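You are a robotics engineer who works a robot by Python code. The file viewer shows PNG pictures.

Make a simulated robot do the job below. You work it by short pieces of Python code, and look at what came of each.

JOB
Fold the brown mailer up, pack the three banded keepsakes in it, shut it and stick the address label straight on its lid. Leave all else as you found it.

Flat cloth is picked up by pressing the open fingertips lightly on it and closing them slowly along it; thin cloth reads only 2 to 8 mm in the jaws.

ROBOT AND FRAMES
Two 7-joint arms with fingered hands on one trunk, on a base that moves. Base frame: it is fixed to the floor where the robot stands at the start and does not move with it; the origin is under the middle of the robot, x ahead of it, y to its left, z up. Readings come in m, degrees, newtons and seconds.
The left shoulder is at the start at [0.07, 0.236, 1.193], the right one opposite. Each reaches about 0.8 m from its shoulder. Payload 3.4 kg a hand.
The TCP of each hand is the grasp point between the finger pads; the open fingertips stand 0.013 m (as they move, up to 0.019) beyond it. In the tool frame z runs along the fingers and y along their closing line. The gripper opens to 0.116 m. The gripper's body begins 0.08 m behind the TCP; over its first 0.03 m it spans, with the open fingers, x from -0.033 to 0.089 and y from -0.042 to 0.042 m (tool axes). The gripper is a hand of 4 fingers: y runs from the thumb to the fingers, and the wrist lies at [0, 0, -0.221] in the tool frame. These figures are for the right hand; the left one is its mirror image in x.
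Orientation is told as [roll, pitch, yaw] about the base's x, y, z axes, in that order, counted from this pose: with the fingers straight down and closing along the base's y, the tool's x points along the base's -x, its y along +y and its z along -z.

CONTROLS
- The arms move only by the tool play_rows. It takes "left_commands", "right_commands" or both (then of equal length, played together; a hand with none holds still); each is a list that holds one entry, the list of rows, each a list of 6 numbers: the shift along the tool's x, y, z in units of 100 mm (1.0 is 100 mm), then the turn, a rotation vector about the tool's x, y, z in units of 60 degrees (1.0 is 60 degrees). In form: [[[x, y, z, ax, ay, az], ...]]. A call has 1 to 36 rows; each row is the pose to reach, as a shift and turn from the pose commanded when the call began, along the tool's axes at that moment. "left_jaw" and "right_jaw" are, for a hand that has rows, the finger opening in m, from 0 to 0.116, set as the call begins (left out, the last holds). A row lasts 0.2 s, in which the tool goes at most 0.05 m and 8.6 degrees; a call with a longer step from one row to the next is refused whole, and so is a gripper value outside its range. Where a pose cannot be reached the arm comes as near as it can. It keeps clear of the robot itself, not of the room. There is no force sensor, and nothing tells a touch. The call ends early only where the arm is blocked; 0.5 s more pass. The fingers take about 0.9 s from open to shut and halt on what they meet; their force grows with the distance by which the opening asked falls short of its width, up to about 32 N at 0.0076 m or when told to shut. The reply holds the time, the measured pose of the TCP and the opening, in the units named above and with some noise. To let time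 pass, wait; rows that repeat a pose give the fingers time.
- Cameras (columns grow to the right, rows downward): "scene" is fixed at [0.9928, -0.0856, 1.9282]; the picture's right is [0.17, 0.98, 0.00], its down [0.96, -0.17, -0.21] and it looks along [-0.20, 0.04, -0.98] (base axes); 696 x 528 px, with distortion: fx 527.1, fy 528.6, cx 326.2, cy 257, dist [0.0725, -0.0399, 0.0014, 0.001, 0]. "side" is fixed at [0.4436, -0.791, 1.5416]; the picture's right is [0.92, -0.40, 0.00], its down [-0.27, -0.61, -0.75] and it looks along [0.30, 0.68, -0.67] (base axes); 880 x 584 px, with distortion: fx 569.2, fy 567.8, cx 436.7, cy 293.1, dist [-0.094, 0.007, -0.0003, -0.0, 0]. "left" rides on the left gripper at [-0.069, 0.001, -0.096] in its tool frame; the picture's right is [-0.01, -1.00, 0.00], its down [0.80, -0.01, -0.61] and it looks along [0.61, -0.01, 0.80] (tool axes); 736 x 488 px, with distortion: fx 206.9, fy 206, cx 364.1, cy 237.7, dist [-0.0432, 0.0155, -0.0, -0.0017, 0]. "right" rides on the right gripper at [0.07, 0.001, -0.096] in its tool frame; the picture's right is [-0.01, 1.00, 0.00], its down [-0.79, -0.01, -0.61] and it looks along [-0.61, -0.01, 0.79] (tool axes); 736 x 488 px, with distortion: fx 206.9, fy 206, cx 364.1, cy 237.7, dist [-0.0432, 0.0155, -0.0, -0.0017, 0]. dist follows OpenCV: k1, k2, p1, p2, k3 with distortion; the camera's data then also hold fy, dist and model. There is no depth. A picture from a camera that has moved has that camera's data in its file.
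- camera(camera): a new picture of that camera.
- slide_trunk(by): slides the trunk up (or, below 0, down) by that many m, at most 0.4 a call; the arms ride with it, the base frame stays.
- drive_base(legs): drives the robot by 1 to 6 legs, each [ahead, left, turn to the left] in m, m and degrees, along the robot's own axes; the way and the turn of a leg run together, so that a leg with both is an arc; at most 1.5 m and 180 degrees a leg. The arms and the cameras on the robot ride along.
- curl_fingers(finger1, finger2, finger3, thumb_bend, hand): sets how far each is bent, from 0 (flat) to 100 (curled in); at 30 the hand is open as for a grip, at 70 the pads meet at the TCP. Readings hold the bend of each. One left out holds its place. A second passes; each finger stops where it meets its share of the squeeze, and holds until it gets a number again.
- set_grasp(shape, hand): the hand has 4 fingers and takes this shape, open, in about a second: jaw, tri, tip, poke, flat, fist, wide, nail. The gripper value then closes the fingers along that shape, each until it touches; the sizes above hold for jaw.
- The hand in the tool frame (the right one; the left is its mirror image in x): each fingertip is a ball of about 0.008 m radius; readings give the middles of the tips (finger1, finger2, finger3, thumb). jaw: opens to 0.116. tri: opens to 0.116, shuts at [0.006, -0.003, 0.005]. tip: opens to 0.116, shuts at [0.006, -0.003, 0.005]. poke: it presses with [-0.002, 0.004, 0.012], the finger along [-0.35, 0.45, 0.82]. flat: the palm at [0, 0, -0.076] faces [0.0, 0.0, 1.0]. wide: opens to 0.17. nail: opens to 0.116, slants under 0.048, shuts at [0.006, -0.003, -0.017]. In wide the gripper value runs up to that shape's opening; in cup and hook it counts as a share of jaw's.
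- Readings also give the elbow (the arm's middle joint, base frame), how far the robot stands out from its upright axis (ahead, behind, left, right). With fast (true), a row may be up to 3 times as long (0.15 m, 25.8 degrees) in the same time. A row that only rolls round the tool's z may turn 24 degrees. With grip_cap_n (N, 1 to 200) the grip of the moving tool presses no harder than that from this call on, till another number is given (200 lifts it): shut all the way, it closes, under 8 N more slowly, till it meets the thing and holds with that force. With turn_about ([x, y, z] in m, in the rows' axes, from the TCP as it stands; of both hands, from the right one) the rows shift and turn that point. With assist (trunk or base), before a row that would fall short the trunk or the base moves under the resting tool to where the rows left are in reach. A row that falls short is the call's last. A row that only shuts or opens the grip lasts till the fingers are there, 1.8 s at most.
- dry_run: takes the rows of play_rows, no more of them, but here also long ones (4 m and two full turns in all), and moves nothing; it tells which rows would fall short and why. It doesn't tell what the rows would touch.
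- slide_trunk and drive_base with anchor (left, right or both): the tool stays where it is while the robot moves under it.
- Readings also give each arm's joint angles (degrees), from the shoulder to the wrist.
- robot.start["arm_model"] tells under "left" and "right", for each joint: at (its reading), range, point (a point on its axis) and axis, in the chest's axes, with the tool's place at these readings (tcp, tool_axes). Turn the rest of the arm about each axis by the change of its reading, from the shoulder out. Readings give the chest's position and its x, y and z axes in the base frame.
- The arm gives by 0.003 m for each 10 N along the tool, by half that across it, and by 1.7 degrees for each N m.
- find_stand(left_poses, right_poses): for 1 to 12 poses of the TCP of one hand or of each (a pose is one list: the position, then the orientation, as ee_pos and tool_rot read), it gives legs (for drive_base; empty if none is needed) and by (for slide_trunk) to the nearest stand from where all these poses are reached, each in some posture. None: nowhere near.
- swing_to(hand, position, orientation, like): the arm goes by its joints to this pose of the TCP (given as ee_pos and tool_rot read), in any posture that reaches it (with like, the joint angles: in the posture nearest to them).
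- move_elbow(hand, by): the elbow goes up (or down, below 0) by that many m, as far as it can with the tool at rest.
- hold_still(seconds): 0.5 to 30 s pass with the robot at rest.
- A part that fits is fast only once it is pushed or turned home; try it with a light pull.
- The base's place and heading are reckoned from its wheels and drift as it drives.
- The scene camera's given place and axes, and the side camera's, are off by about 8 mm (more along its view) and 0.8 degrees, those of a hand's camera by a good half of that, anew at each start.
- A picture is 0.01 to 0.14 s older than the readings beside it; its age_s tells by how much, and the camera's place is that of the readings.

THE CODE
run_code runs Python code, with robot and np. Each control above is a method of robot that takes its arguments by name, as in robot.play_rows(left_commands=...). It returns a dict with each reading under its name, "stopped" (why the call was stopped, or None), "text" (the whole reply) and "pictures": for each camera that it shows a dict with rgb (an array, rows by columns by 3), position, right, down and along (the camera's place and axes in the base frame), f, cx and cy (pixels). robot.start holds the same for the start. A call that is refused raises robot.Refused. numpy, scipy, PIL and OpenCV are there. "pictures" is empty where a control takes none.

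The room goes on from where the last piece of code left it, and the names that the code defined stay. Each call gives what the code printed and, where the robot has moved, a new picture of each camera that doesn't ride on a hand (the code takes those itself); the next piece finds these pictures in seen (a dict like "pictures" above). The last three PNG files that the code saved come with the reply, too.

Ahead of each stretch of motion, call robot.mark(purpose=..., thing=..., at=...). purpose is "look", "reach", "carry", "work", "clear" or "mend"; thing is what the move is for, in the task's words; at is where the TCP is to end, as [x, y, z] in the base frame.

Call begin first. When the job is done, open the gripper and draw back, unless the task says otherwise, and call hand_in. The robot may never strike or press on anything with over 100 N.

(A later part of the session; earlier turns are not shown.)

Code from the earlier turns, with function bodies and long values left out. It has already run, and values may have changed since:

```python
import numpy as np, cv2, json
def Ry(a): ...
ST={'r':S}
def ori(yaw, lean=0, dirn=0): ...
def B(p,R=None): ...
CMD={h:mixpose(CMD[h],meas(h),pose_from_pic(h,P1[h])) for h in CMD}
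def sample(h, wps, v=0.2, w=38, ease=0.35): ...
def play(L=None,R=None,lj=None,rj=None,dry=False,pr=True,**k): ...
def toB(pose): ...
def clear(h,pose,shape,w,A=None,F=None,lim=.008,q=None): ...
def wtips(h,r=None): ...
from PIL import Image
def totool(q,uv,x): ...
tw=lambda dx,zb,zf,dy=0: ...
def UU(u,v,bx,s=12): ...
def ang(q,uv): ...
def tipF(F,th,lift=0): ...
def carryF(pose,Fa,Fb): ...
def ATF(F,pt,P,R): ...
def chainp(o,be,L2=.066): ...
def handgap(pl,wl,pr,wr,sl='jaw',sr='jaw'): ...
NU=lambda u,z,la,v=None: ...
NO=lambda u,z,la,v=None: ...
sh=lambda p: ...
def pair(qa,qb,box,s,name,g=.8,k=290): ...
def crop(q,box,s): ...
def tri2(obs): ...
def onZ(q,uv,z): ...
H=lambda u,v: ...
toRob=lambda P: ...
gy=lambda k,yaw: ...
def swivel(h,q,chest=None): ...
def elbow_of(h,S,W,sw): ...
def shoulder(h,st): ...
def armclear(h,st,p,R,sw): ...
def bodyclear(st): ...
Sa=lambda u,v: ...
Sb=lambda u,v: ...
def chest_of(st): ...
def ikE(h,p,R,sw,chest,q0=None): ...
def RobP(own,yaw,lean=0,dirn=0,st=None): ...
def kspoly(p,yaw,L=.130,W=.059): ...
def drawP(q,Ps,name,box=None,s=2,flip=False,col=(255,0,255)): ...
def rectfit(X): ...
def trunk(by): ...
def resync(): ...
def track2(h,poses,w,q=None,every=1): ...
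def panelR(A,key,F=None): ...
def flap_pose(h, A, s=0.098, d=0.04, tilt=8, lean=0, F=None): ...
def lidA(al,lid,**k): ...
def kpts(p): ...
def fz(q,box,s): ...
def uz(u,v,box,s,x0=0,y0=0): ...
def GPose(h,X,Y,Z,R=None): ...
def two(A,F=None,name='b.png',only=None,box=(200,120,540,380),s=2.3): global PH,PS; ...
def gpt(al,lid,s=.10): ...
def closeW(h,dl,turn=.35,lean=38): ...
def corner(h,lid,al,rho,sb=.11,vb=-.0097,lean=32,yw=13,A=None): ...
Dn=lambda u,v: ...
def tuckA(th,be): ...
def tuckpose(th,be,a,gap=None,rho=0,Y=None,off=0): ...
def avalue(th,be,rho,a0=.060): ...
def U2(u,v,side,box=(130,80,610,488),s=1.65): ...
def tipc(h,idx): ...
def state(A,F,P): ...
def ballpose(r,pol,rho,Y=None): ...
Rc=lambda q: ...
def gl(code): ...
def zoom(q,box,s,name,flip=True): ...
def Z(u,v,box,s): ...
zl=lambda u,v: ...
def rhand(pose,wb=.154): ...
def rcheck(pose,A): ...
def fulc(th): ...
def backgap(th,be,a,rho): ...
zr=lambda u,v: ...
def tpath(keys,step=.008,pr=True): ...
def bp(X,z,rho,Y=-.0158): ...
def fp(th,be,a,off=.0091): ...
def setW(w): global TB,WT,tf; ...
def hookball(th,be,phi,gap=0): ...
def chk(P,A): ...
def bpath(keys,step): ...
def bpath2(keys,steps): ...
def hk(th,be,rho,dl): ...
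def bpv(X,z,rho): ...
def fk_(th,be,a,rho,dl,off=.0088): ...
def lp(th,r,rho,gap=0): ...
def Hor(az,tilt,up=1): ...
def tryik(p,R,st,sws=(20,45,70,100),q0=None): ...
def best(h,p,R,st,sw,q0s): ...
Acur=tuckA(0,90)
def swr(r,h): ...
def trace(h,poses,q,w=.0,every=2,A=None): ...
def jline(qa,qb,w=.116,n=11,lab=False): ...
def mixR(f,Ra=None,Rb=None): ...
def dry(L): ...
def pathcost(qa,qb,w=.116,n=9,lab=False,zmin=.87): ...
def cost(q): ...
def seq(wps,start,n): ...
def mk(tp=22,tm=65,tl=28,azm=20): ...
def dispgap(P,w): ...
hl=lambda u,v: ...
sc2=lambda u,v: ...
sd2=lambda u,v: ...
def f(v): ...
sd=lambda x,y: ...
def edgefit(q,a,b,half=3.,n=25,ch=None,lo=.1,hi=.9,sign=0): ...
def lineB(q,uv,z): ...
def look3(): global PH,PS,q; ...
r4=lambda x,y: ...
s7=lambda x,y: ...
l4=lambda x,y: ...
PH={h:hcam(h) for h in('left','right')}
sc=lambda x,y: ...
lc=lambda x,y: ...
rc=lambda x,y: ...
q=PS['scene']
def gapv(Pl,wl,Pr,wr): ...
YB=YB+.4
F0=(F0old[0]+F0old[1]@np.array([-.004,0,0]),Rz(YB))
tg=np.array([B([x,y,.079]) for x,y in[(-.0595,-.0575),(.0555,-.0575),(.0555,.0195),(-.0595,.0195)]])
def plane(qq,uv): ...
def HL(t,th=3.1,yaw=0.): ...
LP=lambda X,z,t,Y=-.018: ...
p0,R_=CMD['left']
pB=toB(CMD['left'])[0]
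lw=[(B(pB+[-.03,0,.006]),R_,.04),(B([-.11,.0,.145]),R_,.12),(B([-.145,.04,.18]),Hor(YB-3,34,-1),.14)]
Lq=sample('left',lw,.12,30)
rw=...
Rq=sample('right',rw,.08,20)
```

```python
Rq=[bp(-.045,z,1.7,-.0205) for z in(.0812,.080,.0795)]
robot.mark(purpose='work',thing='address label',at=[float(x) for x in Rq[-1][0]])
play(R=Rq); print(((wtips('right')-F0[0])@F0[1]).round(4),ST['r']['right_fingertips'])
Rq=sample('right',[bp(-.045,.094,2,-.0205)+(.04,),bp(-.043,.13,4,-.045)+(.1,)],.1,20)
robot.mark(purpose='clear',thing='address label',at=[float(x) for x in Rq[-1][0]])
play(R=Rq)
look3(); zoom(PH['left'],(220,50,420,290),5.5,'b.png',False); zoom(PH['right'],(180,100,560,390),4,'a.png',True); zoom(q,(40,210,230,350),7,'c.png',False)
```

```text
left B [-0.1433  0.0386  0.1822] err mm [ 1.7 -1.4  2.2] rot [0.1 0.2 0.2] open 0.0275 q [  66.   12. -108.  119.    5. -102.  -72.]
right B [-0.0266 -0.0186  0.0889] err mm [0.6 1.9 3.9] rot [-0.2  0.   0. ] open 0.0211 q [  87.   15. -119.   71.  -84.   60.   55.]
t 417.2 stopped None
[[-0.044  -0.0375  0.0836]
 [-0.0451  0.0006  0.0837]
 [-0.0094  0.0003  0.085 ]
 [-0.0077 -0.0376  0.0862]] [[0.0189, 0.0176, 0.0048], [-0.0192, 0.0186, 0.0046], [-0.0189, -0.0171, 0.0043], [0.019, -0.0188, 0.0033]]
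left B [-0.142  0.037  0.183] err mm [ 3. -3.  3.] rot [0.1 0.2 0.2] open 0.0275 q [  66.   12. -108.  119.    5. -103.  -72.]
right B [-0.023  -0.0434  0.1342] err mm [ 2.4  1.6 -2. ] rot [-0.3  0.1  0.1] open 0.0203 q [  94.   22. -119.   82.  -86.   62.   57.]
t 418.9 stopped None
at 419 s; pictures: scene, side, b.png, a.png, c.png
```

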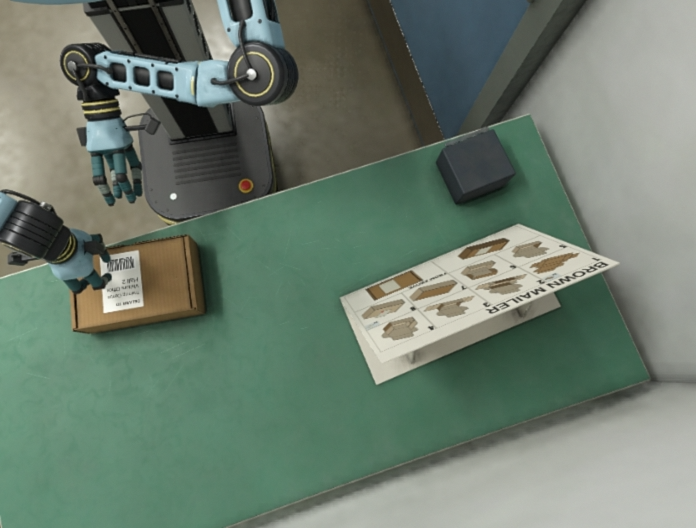

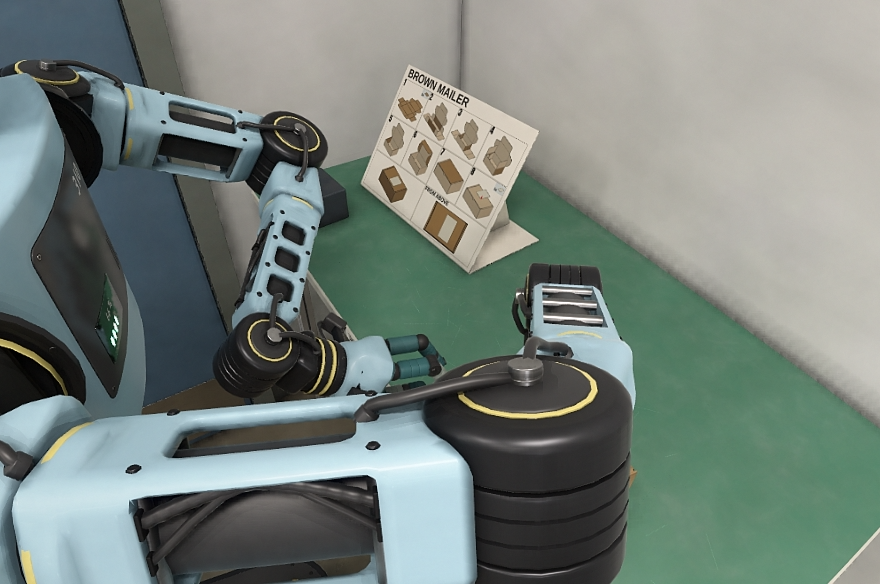

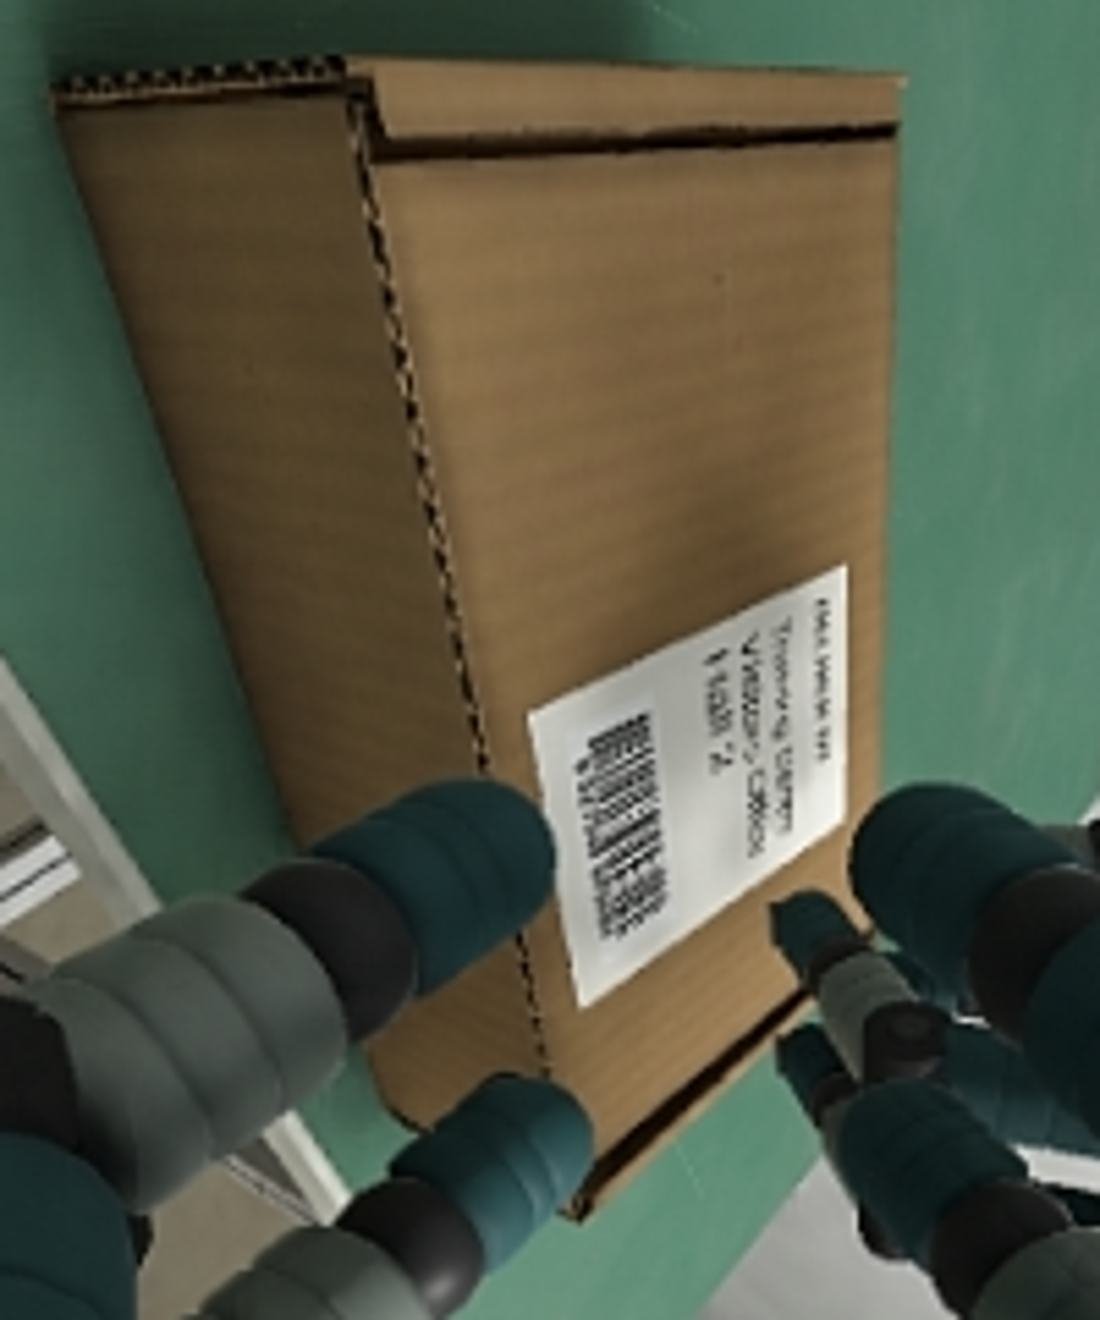

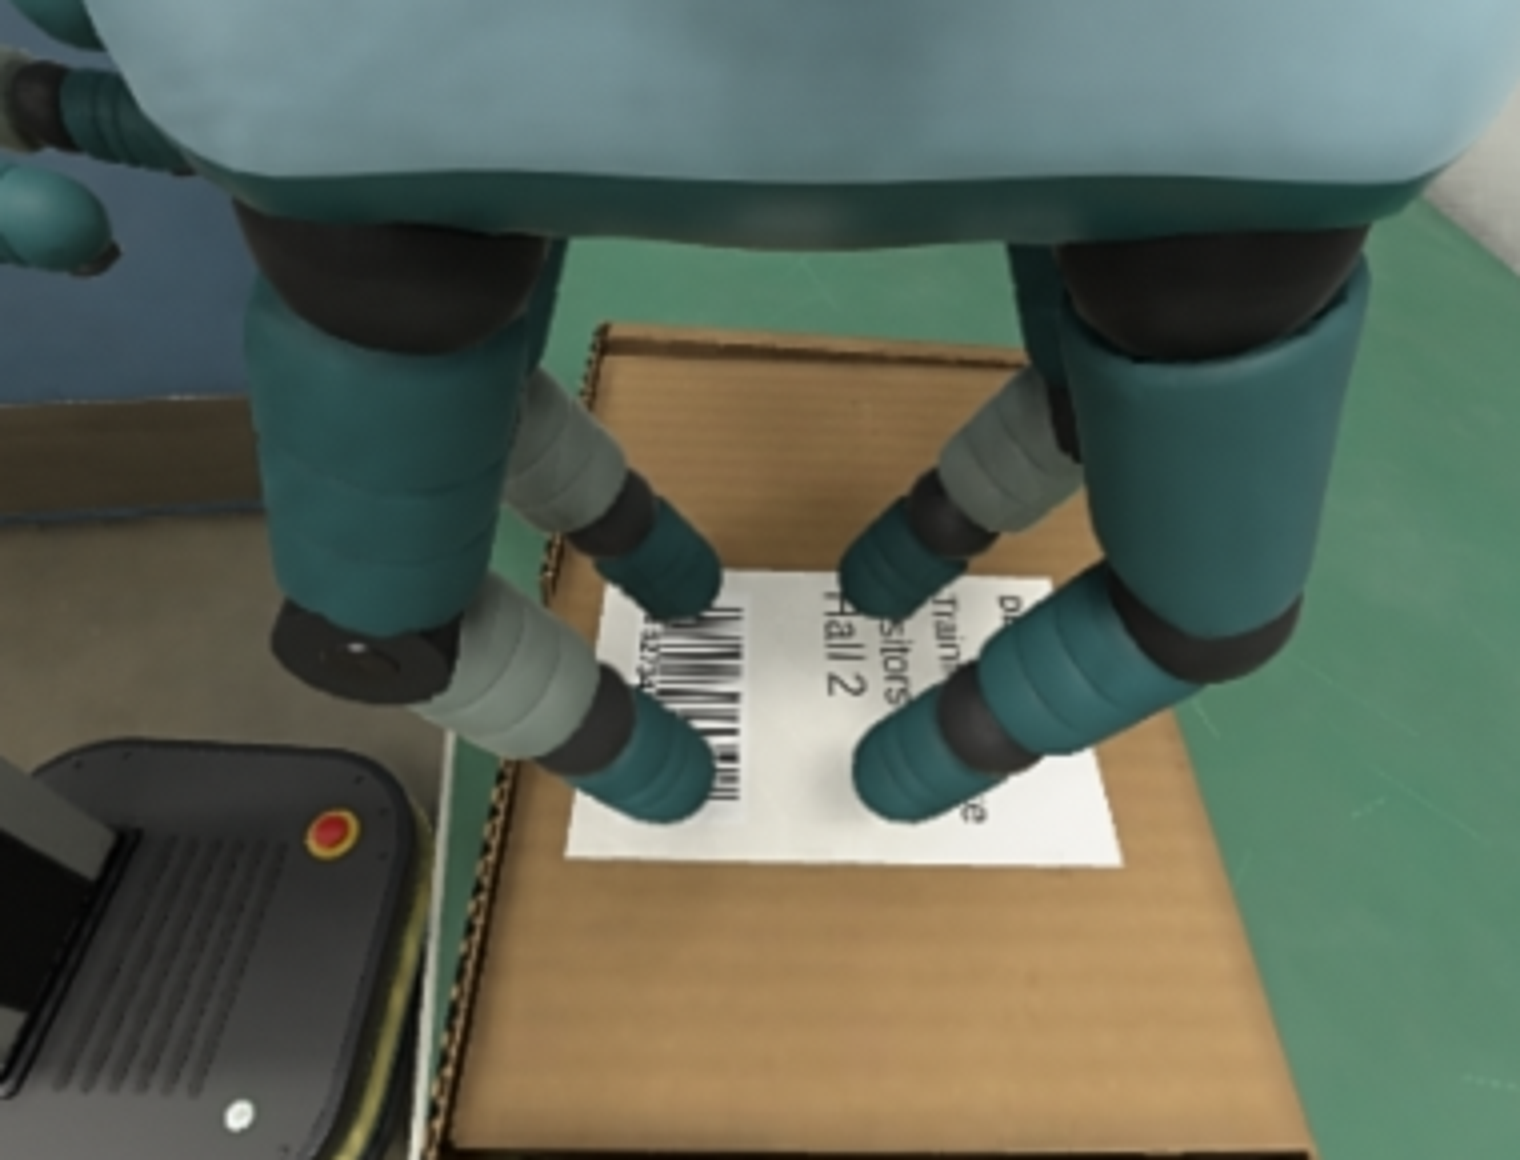

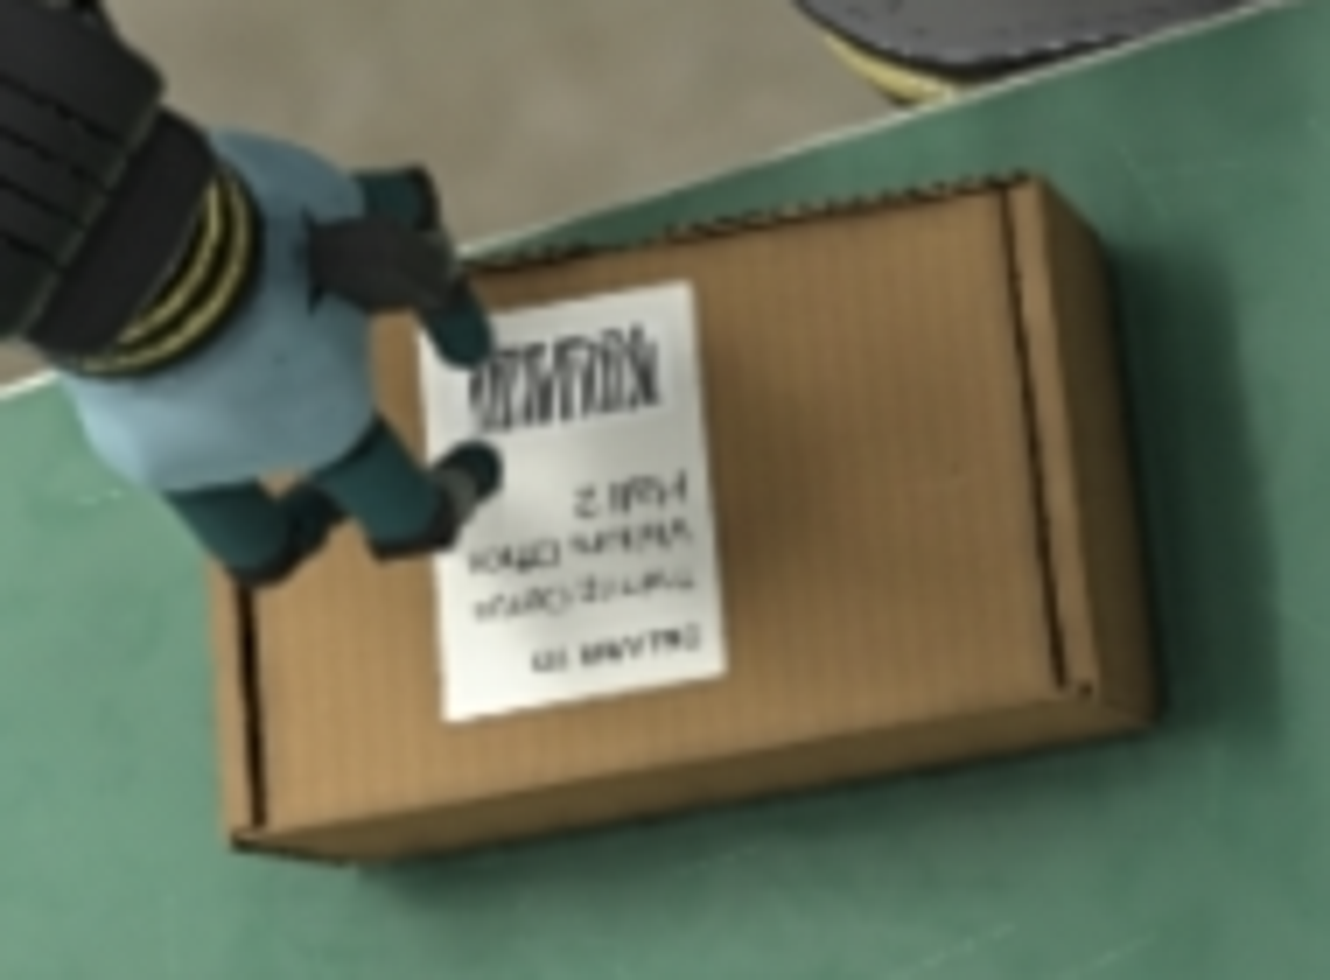

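```python
qr=PH['right']; ra=lambda x,y:np.array([735-(x/4+179.5),487-(y/4+99.5)])
z=.0765
print('scene: label left side',lineB(q,edgefit(q,s7(691,282),s7(727,674)),z),'far',lineB(q,edgefit(q,s7(444,722),s7(727,674)),.078),'near',lineB(q,edgefit(q,s7(500,312),s7(691,281)),.075))
print('scene: lid left edge',lineB(q,edgefit(q,s7(1004,195),s7(1061,685),2.5,sign=1),z),'right edge',lineB(q,edgefit(q,s7(246,600),s7(259,822),2.5,sign=-1),z))
print('right cam: label side',lineB(qr,edgefit(qr,ra(566,857),ra(1123,867)),z),'far',lineB(qr,edgefit(qr,ra(1097,755),ra(1123,865)),.078),'lid back',lineB(qr,edgefit(qr,ra(1180,730),ra(1312,1145),ch=[1,-1,0]),.079))
s0=robot.start['pictures']['scene']['rgb']; im=Image.new('RGB',(1392,528)); im.paste(Image.fromarray(np.asarray(s0).astype(np.uint8)),(0,0)); im.paste(Image.fromarray(q['rgb']),(696,0)); im.save('c.png')
zoom(qr,(300,230,480,330),8,'a.png',True); zoom(PH['left'],(300,140,390,245),12,'b.png',False)
```

```text
scene: label left side (array([-0.0057,  0.0167,  0.0765]), np.float64(0.04), np.float64(0.0002)) far (array([ 0.0509, -0.0214,  0.078 ]), np.float64(0.25), np.float64(0.0001)) near (array([-0.0635, -0.0104,  0.075 ]), np.float64(0.94), np.float64(0.0002))
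scene: lid left edge (array([-0.0018,  0.1056,  0.0765]), np.float64(0.17), np.float64(0.0002)) right edge (array([ 0.0391, -0.1097,  0.0765]), np.float64(-0.31), np.float64(0.0001))
right cam: label side (array([-0.0057, -0.0579,  0.0765]), np.float64(0.47), np.float64(0.0001)) far (array([ 0.0528, -0.0454,  0.078 ]), np.float64(0.38), np.float64(0.0001)) lid back (array([ 0.0744, -0.0712,  0.079 ]), np.float64(-0.27), np.float64(0.0))
at 419 s; pictures: c.png, a.png, b.png
```

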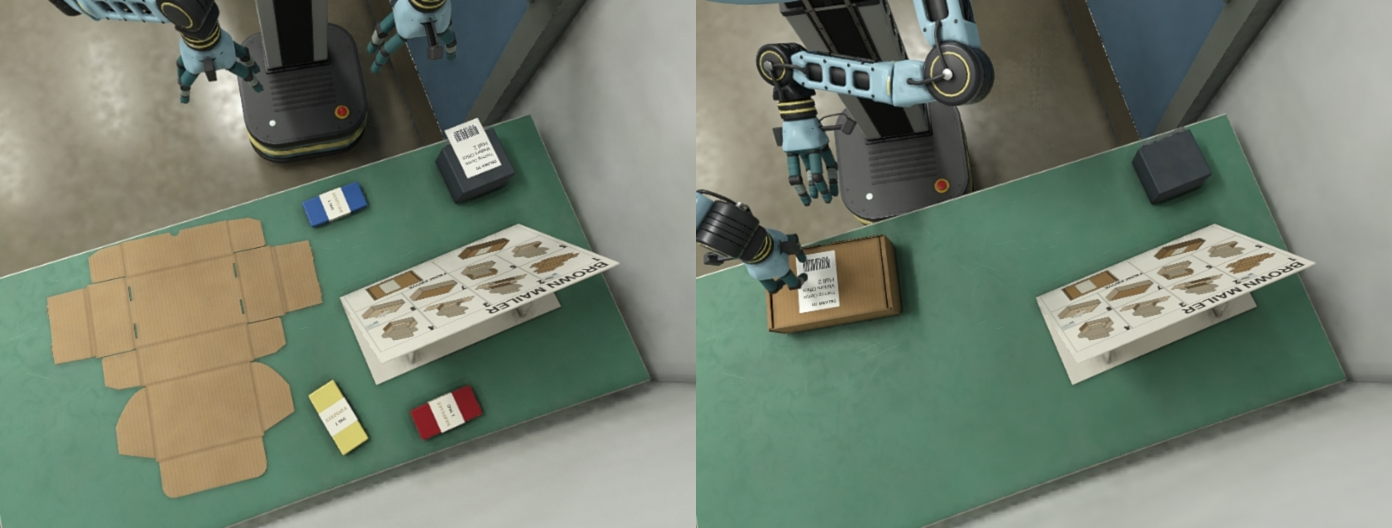

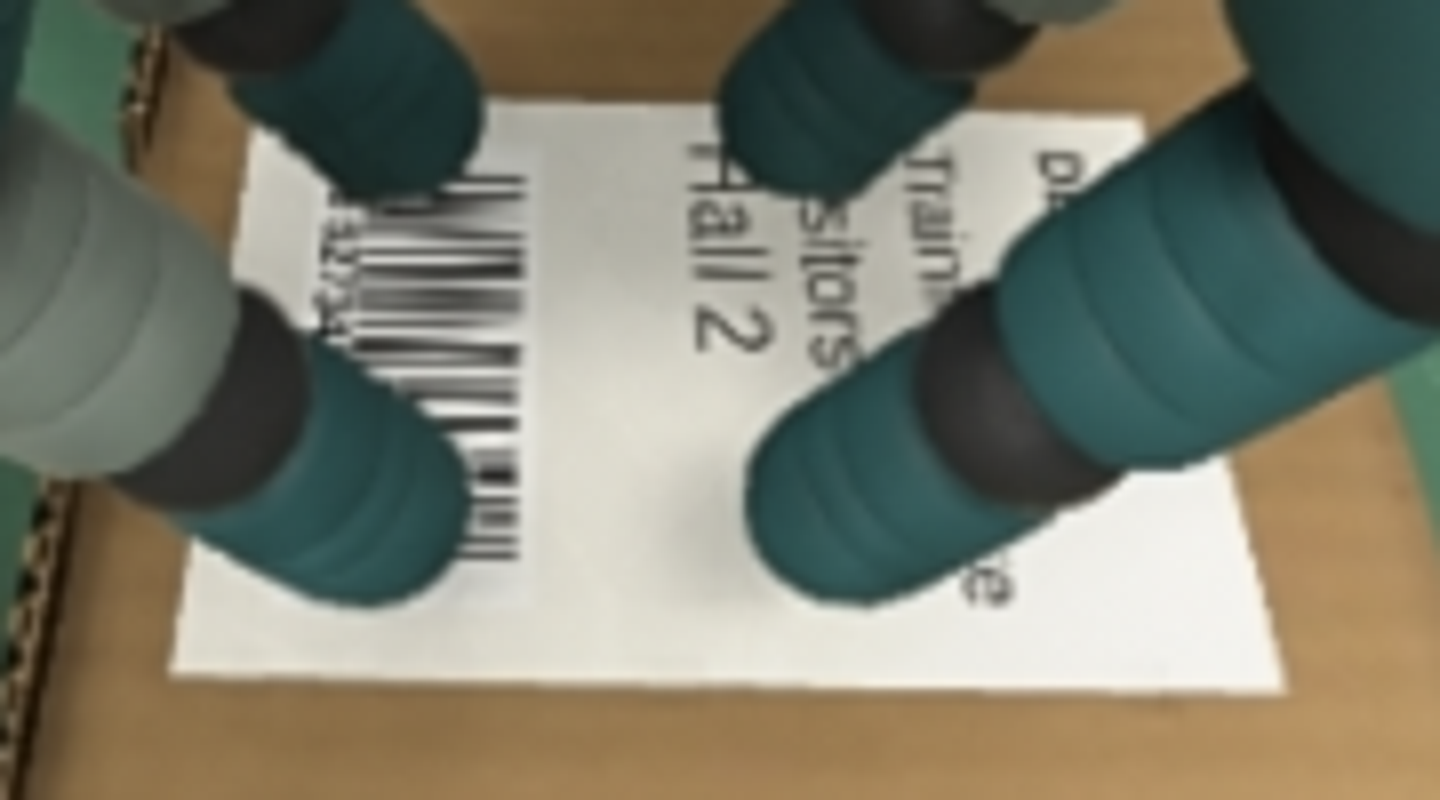

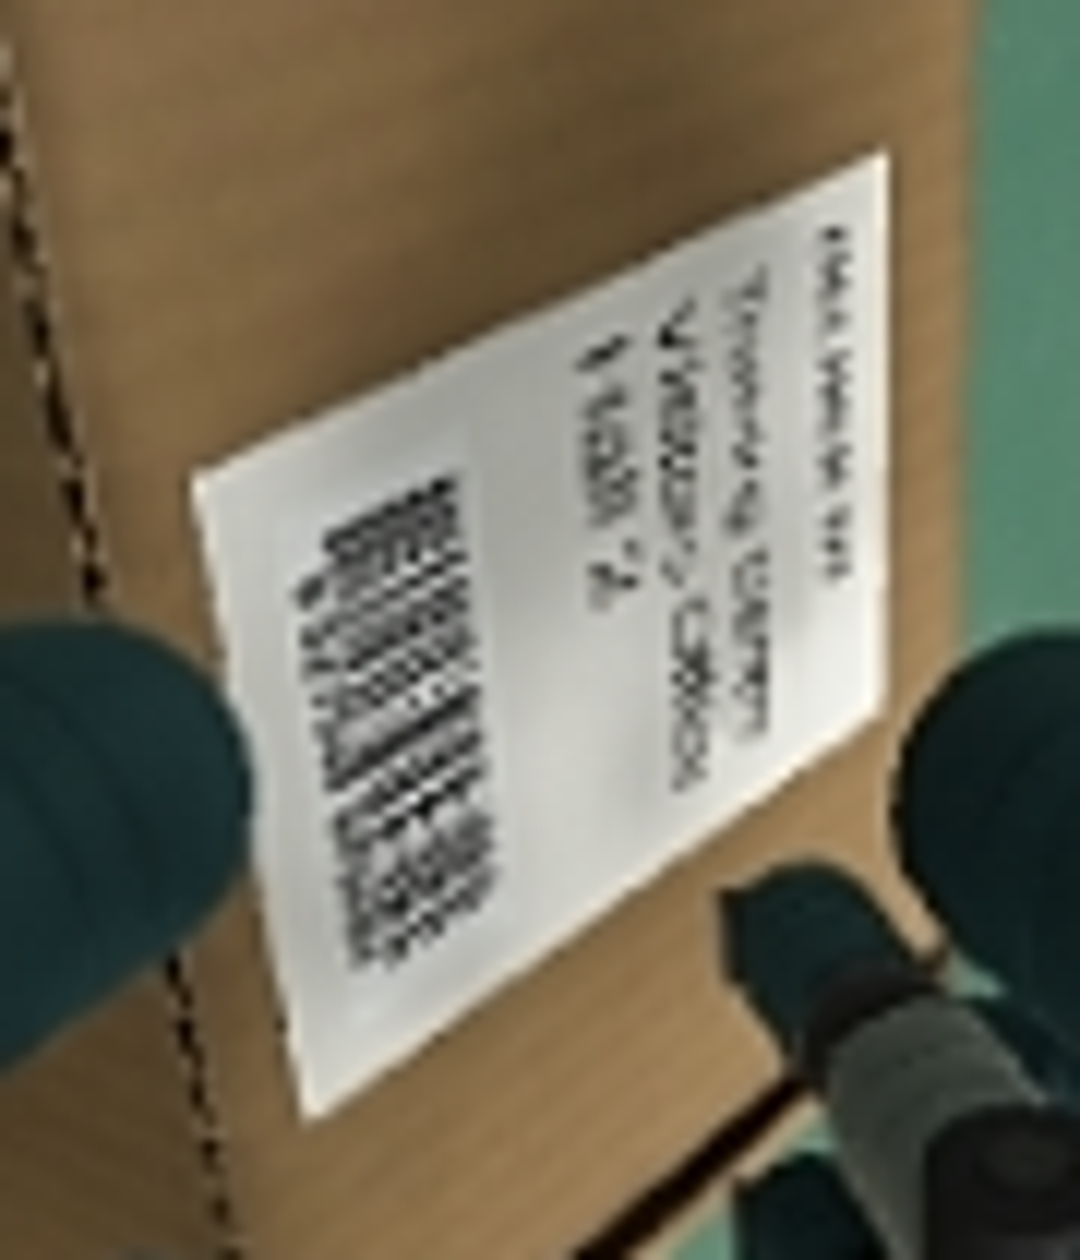

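```python
setW(.02)
rwA=[bp(-.045,.096,2,-.0365)+(.09,),bp(-.045,.088,1.8,-.0365)+(.03,),bp(-.045,.080,1.7,-.0365)+(.018,)]
RA=sample('right',rwA,.08,20); RA+=[RA[-1]]
keep=CMD['right']; CMD['right']=RA[-1]
rwB=[bp(-.044,.095,1.8,-.036)+(.045,),bp(-.024,.102,2,-.021)+(.08,),bp(-.004,.096,2,-.007)+(.08,),bp(-.003,.089,2,-.006)+(.03,),bp(-.003,.0815,2,-.006)+(.018,)]
RB=sample('right',rwB,.08,20); RB+=[RB[-1]]; CMD['right']=keep
Rq=RA+RB; print(len(Rq),min(handgap(CMD['left'],.028,P,.02)[0] for P in Rq)); play(R=Rq,dry=True)
```

```text
20 56
20 rows: every row is in reach
right fingertips at the last pose, as now bent (base frame): [[0.754, -0.468, 0.902], [0.755, -0.43, 0.902], [0.791, -0.43, 0.903], [0.79, -0.468, 0.904]]
at 419 s; pictures: scene, side
```

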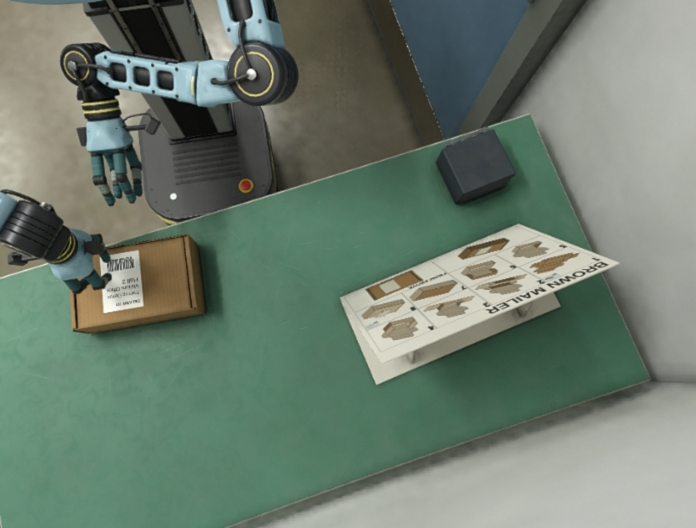

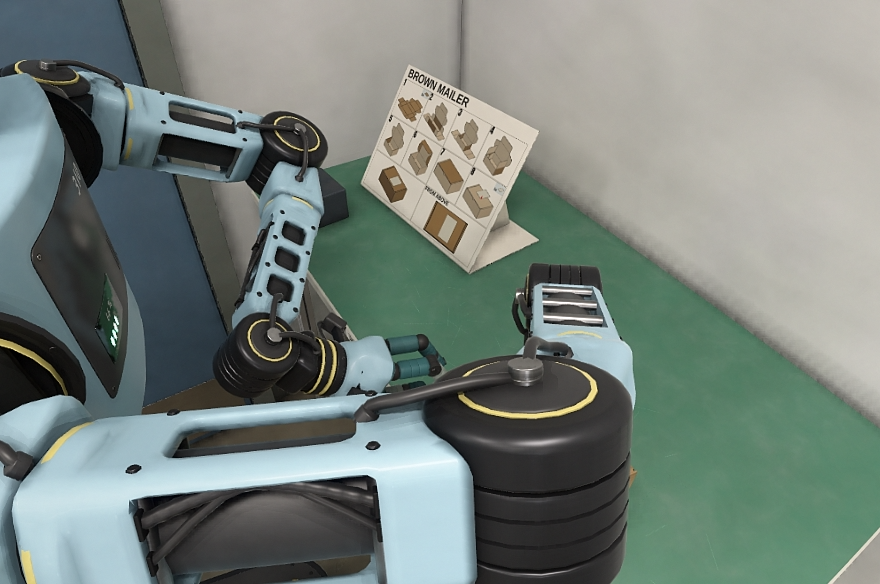

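```python
robot.mark(purpose='work',thing='address label',at=[float(x) for x in RA[-1][0]])
play(R=RA[:-1]); print(((wtips('right')-F0[0])@F0[1]).round(4))
robot.mark(purpose='work',thing='address label',at=[float(x) for x in RB[-1][0]])
play(R=RB[:-1]); print(((wtips('right')-F0[0])@F0[1]).round(4))
look3(); zoom(PH['left'],(220,50,420,290),5,'b.png',False); zoom(PH['right'],(180,100,560,390),3.5,'a.png',True); zoom(q,(40,210,230,350),6,'c.png',False)
```

```text
left B [-0.1439  0.0376  0.1825] err mm [ 1.1 -2.4  2.5] rot [0.  0.1 0.1] open 0.0275 q [  66.   12. -108.  119.    5. -103.  -72.]
right B [-0.0272 -0.0357  0.0898] err mm [-0.   0.8  4.3] rot [-0.  -0.2  0.1] open 0.0212 q [  88.   18. -119.   74.  -85.   60.   54.]
t 420.6 stopped None
[[-0.0454 -0.0547  0.0854]
 [-0.0456 -0.0168  0.0848]
 [-0.0096 -0.0162  0.0859]
 [-0.0089 -0.0546  0.0864]]
left B [-0.1438  0.0377  0.1825] err mm [ 1.2 -2.3  2.5] rot [0.  0.1 0.1] open 0.0275 q [  66.   12. -108.  119.    5. -103.  -72.]
right B [ 0.0152 -0.0049  0.0907] err mm [0.4 1.1 3.6] rot [-0.2  0.   0.1] open 0.0215 q [  83.    7. -115.   53.  -81.   64.   45.]
t 422.9 stopped None
[[-0.003  -0.0239  0.0863]
 [-0.0032  0.014   0.0856]
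 [ 0.0337  0.0144  0.0856]
 [ 0.0335 -0.0238  0.0874]]
at 423 s; pictures: scene, side, b.png, a.png, c.png
```

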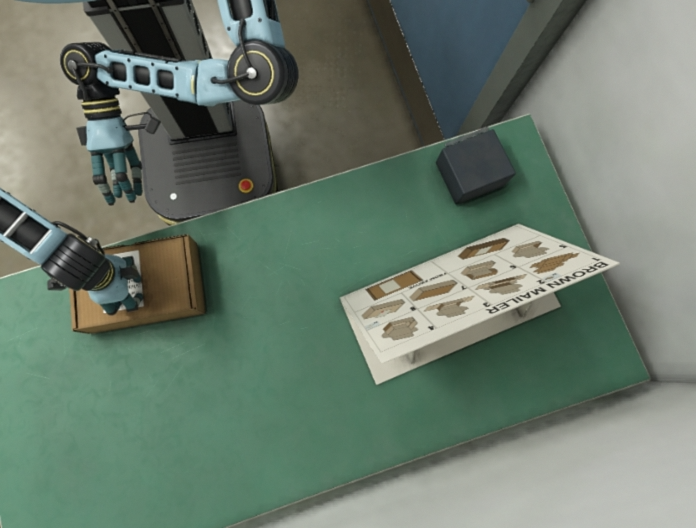

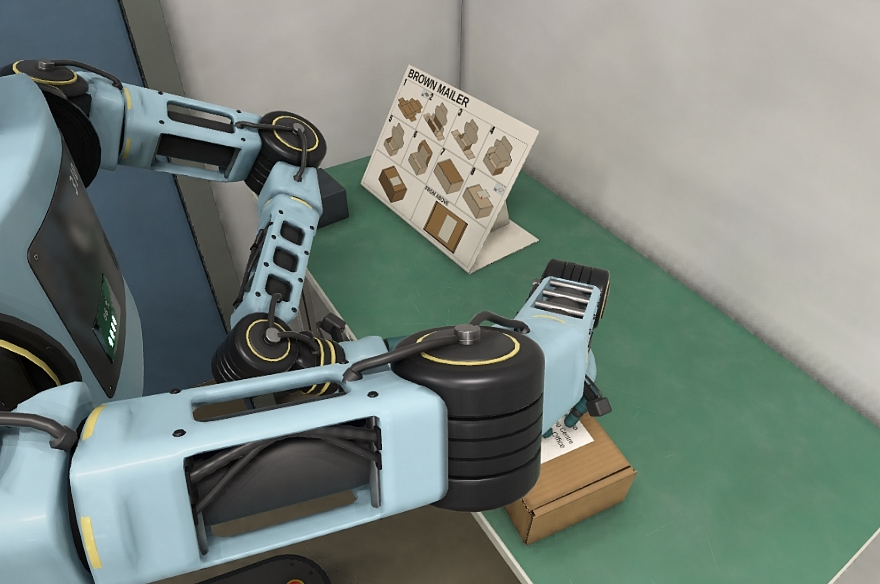

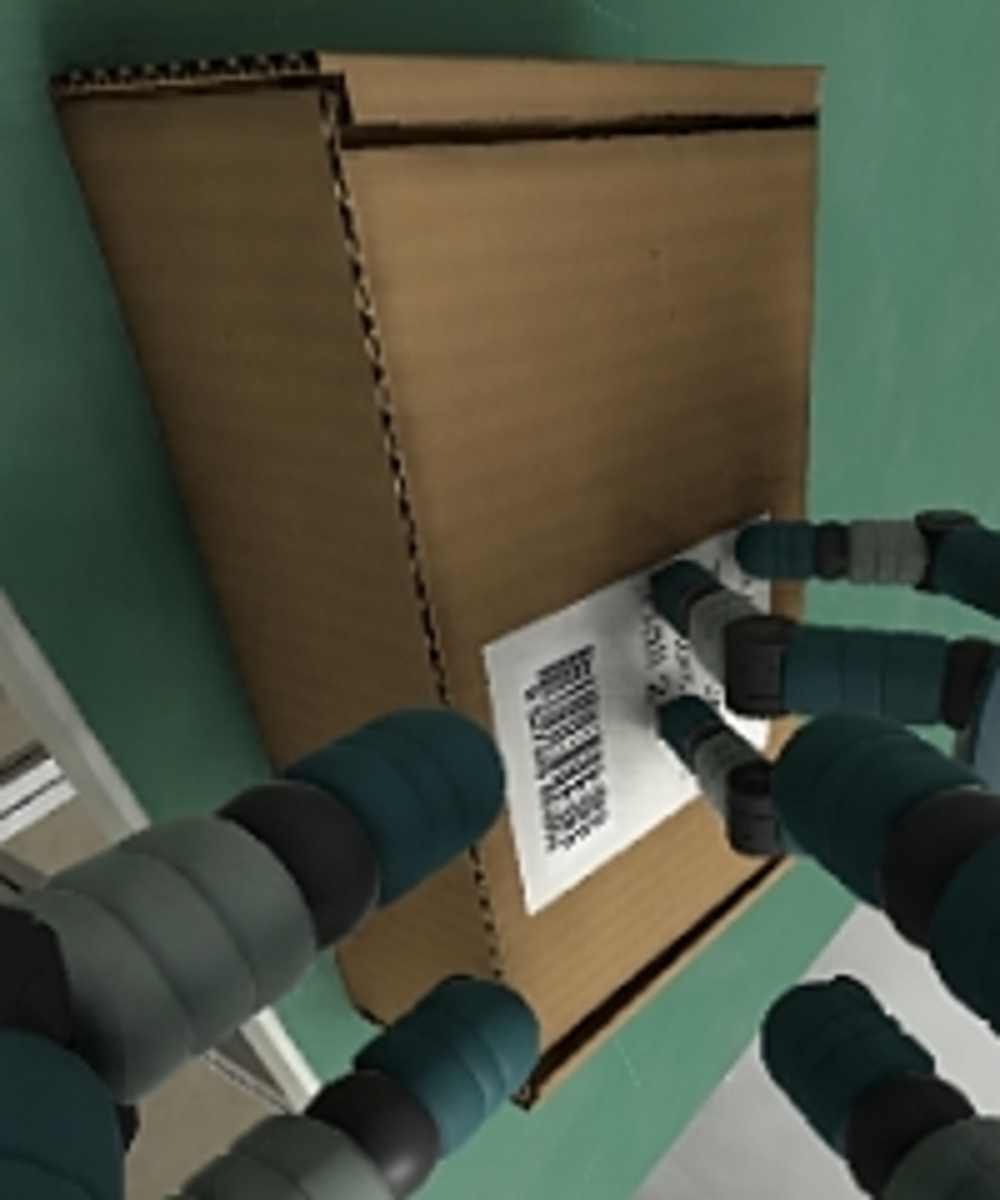

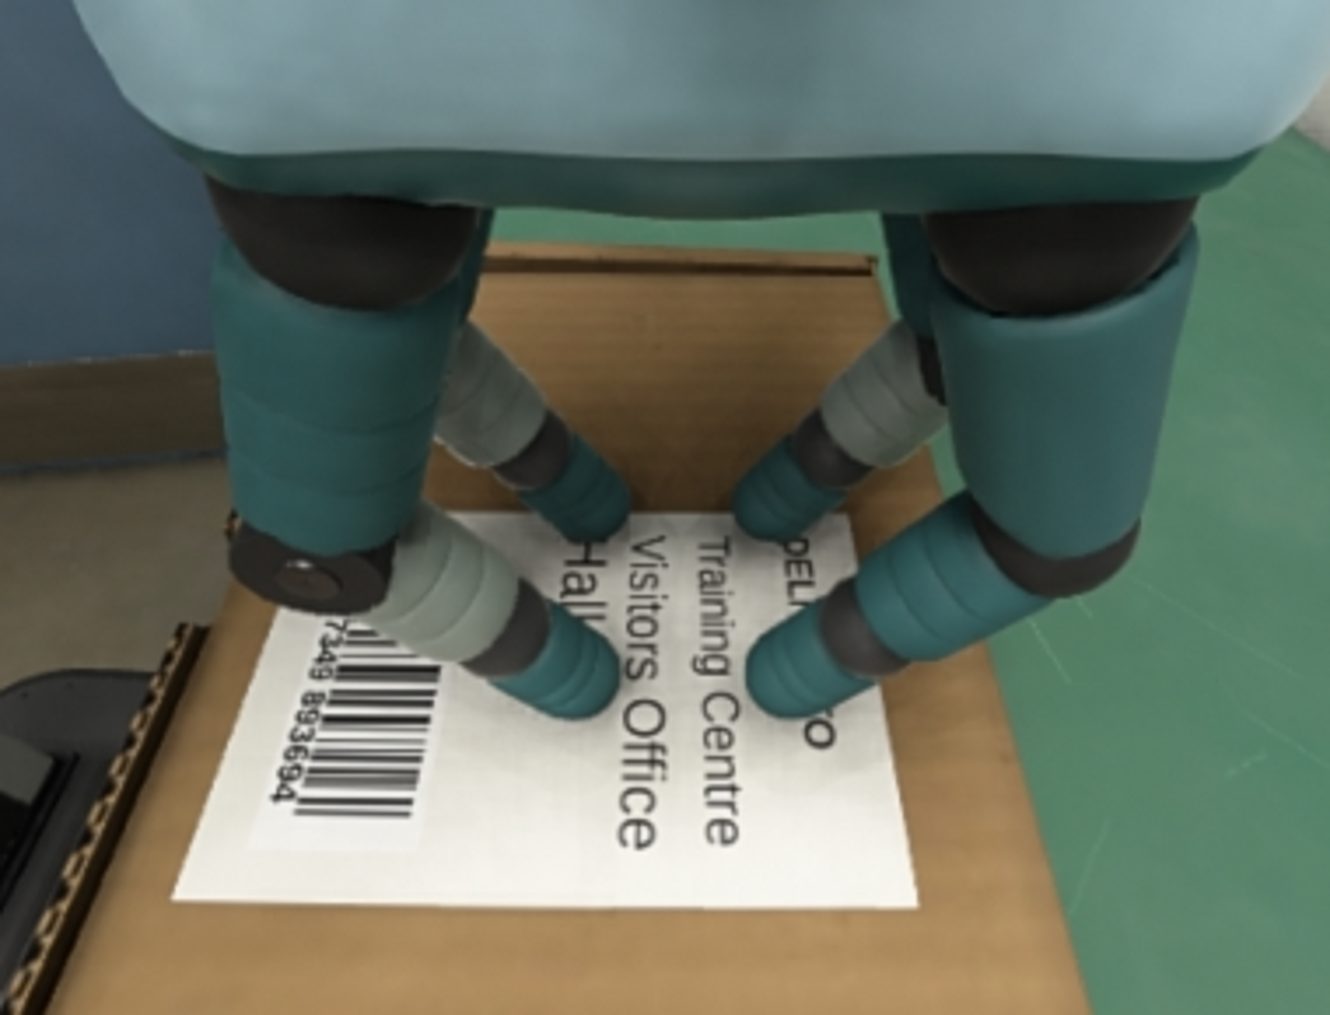

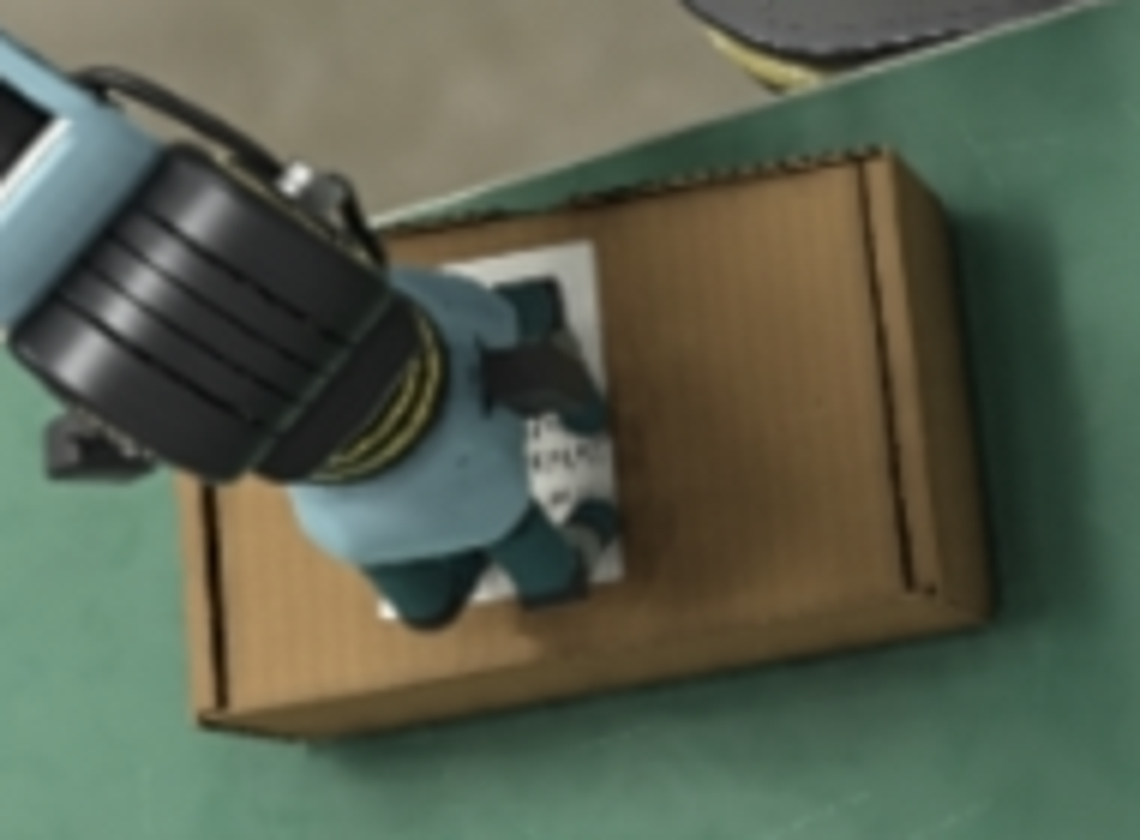

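```python
p0,R_=CMD['right']
rw=[(p0+[0,0,.035],R_),(B([-.03,-.07,.20]),F0[1]@Ry(-5)@ori(90)),(B([-.12,-.19,.25]),F0[1]@Ry(-10)@ori(90))]
Rq=sample('right',rw,.18,30,ease=.2)
Lq=sample('left',[(B([-.185,.17,.245]),Hor(-14,42,-1))],.12,25)
n=max(len(Lq),len(Rq)); Lx=Lq+[Lq[-1]]*(n-len(Lq)); Rx_=Rq+[Rq[-1]]*(n-len(Rq))
for a,b in zip(Lx,Rx_): print(toB(a)[0].round(3),toB(b)[0].round(3),handgap(a,.1,b,.1)[0],clear('left',a,'jaw',.1,Acur,lim=.015),clear('right',b,'jaw',.1,Acur))
play(L=Lq,R=Rq,dry=True)
```

```text
[-0.146  0.045  0.182] [ 0.015 -0.006  0.104] 74 [] []
[-0.151  0.059  0.189] [ 0.013 -0.009  0.138] 71 [] []
[-0.156  0.077  0.199] [ 0.    -0.027  0.164] 74 [] []
[-0.162  0.096  0.208] [-0.015 -0.049  0.185] 96 [] []
[-0.168  0.114  0.217] [-0.033 -0.074  0.202] 129 [] []
[-0.174  0.133  0.226] [-0.051 -0.098  0.218] 167 [] []
[-0.179  0.151  0.236] [-0.07  -0.124  0.231] 205 [] []
[-0.184  0.165  0.243] [-0.089 -0.15   0.242] 240 [] []
[-0.185  0.17   0.245] [-0.11  -0.177  0.248] 268 [] []
[-0.185  0.17   0.245] [-0.12 -0.19  0.25] 281 [] []
10 rows: left hand would fall short: row 6, 7, 8, 9, 10 (row 6: joint 4 at its end (1 is at the shoulder); short by 0.008 m and 1.0 degrees; the last pose is in reach with the trunk moved by 0.1 m; with assist the robot looks for a place from which the rows are in reach)
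left fingertips at the last pose, as now bent (base frame): [[0.568, -0.251, 1.05], [0.559, -0.288, 1.05], [0.588, -0.295, 1.083], [0.596, -0.258, 1.084]]
right fingertips at the last pose, as now bent (base frame): [[0.618, -0.649, 1.064], [0.618, -0.611, 1.064], [0.654, -0.612, 1.069], [0.653, -0.65, 1.07]]
at 423 s; pictures: scene, side
```

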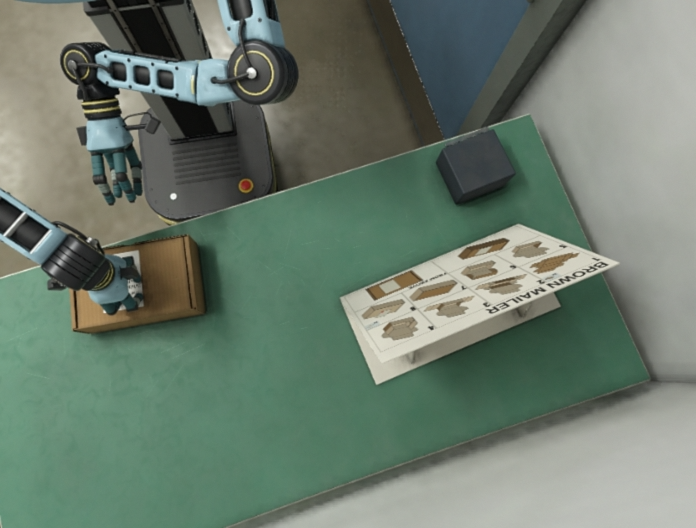

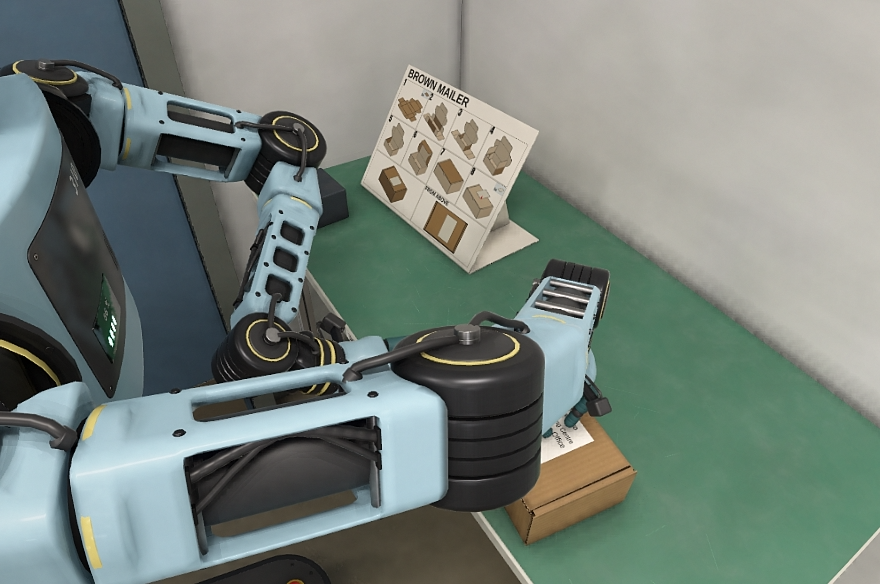

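```python
Lq=sample('left',[(B([-.14,.16,.225]),Hor(-14,52,-1))],.1,20)
n=max(len(Lq),len(Rq)); Lx=Lq+[Lq[-1]]*(n-len(Lq)); Rx_=Rq+[Rq[-1]]*(n-len(Rq))
print([(handgap(a,.1,b,.1)[0],clear('left',a,'jaw',.1,Acur,lim=.02)) for a,b in zip(Lx,Rx_)])
play(L=Lq,R=Rq,dry=True)
```

```text
[(72, []), (62, []), (60, []), (82, []), (117, []), (156, []), (192, []), (227, []), (257, []), (270, [])]
10 rows: every row is in reach
left fingertips at the last pose, as now bent (base frame): [[0.61, -0.261, 1.033], [0.601, -0.298, 1.032], [0.634, -0.306, 1.059], [0.643, -0.269, 1.06]]
right fingertips at the last pose, as now bent (base frame): [[0.618, -0.649, 1.064], [0.618, -0.611, 1.064], [0.654, -0.612, 1.069], [0.653, -0.65, 1.07]]
at 423 s; pictures: scene, side
```

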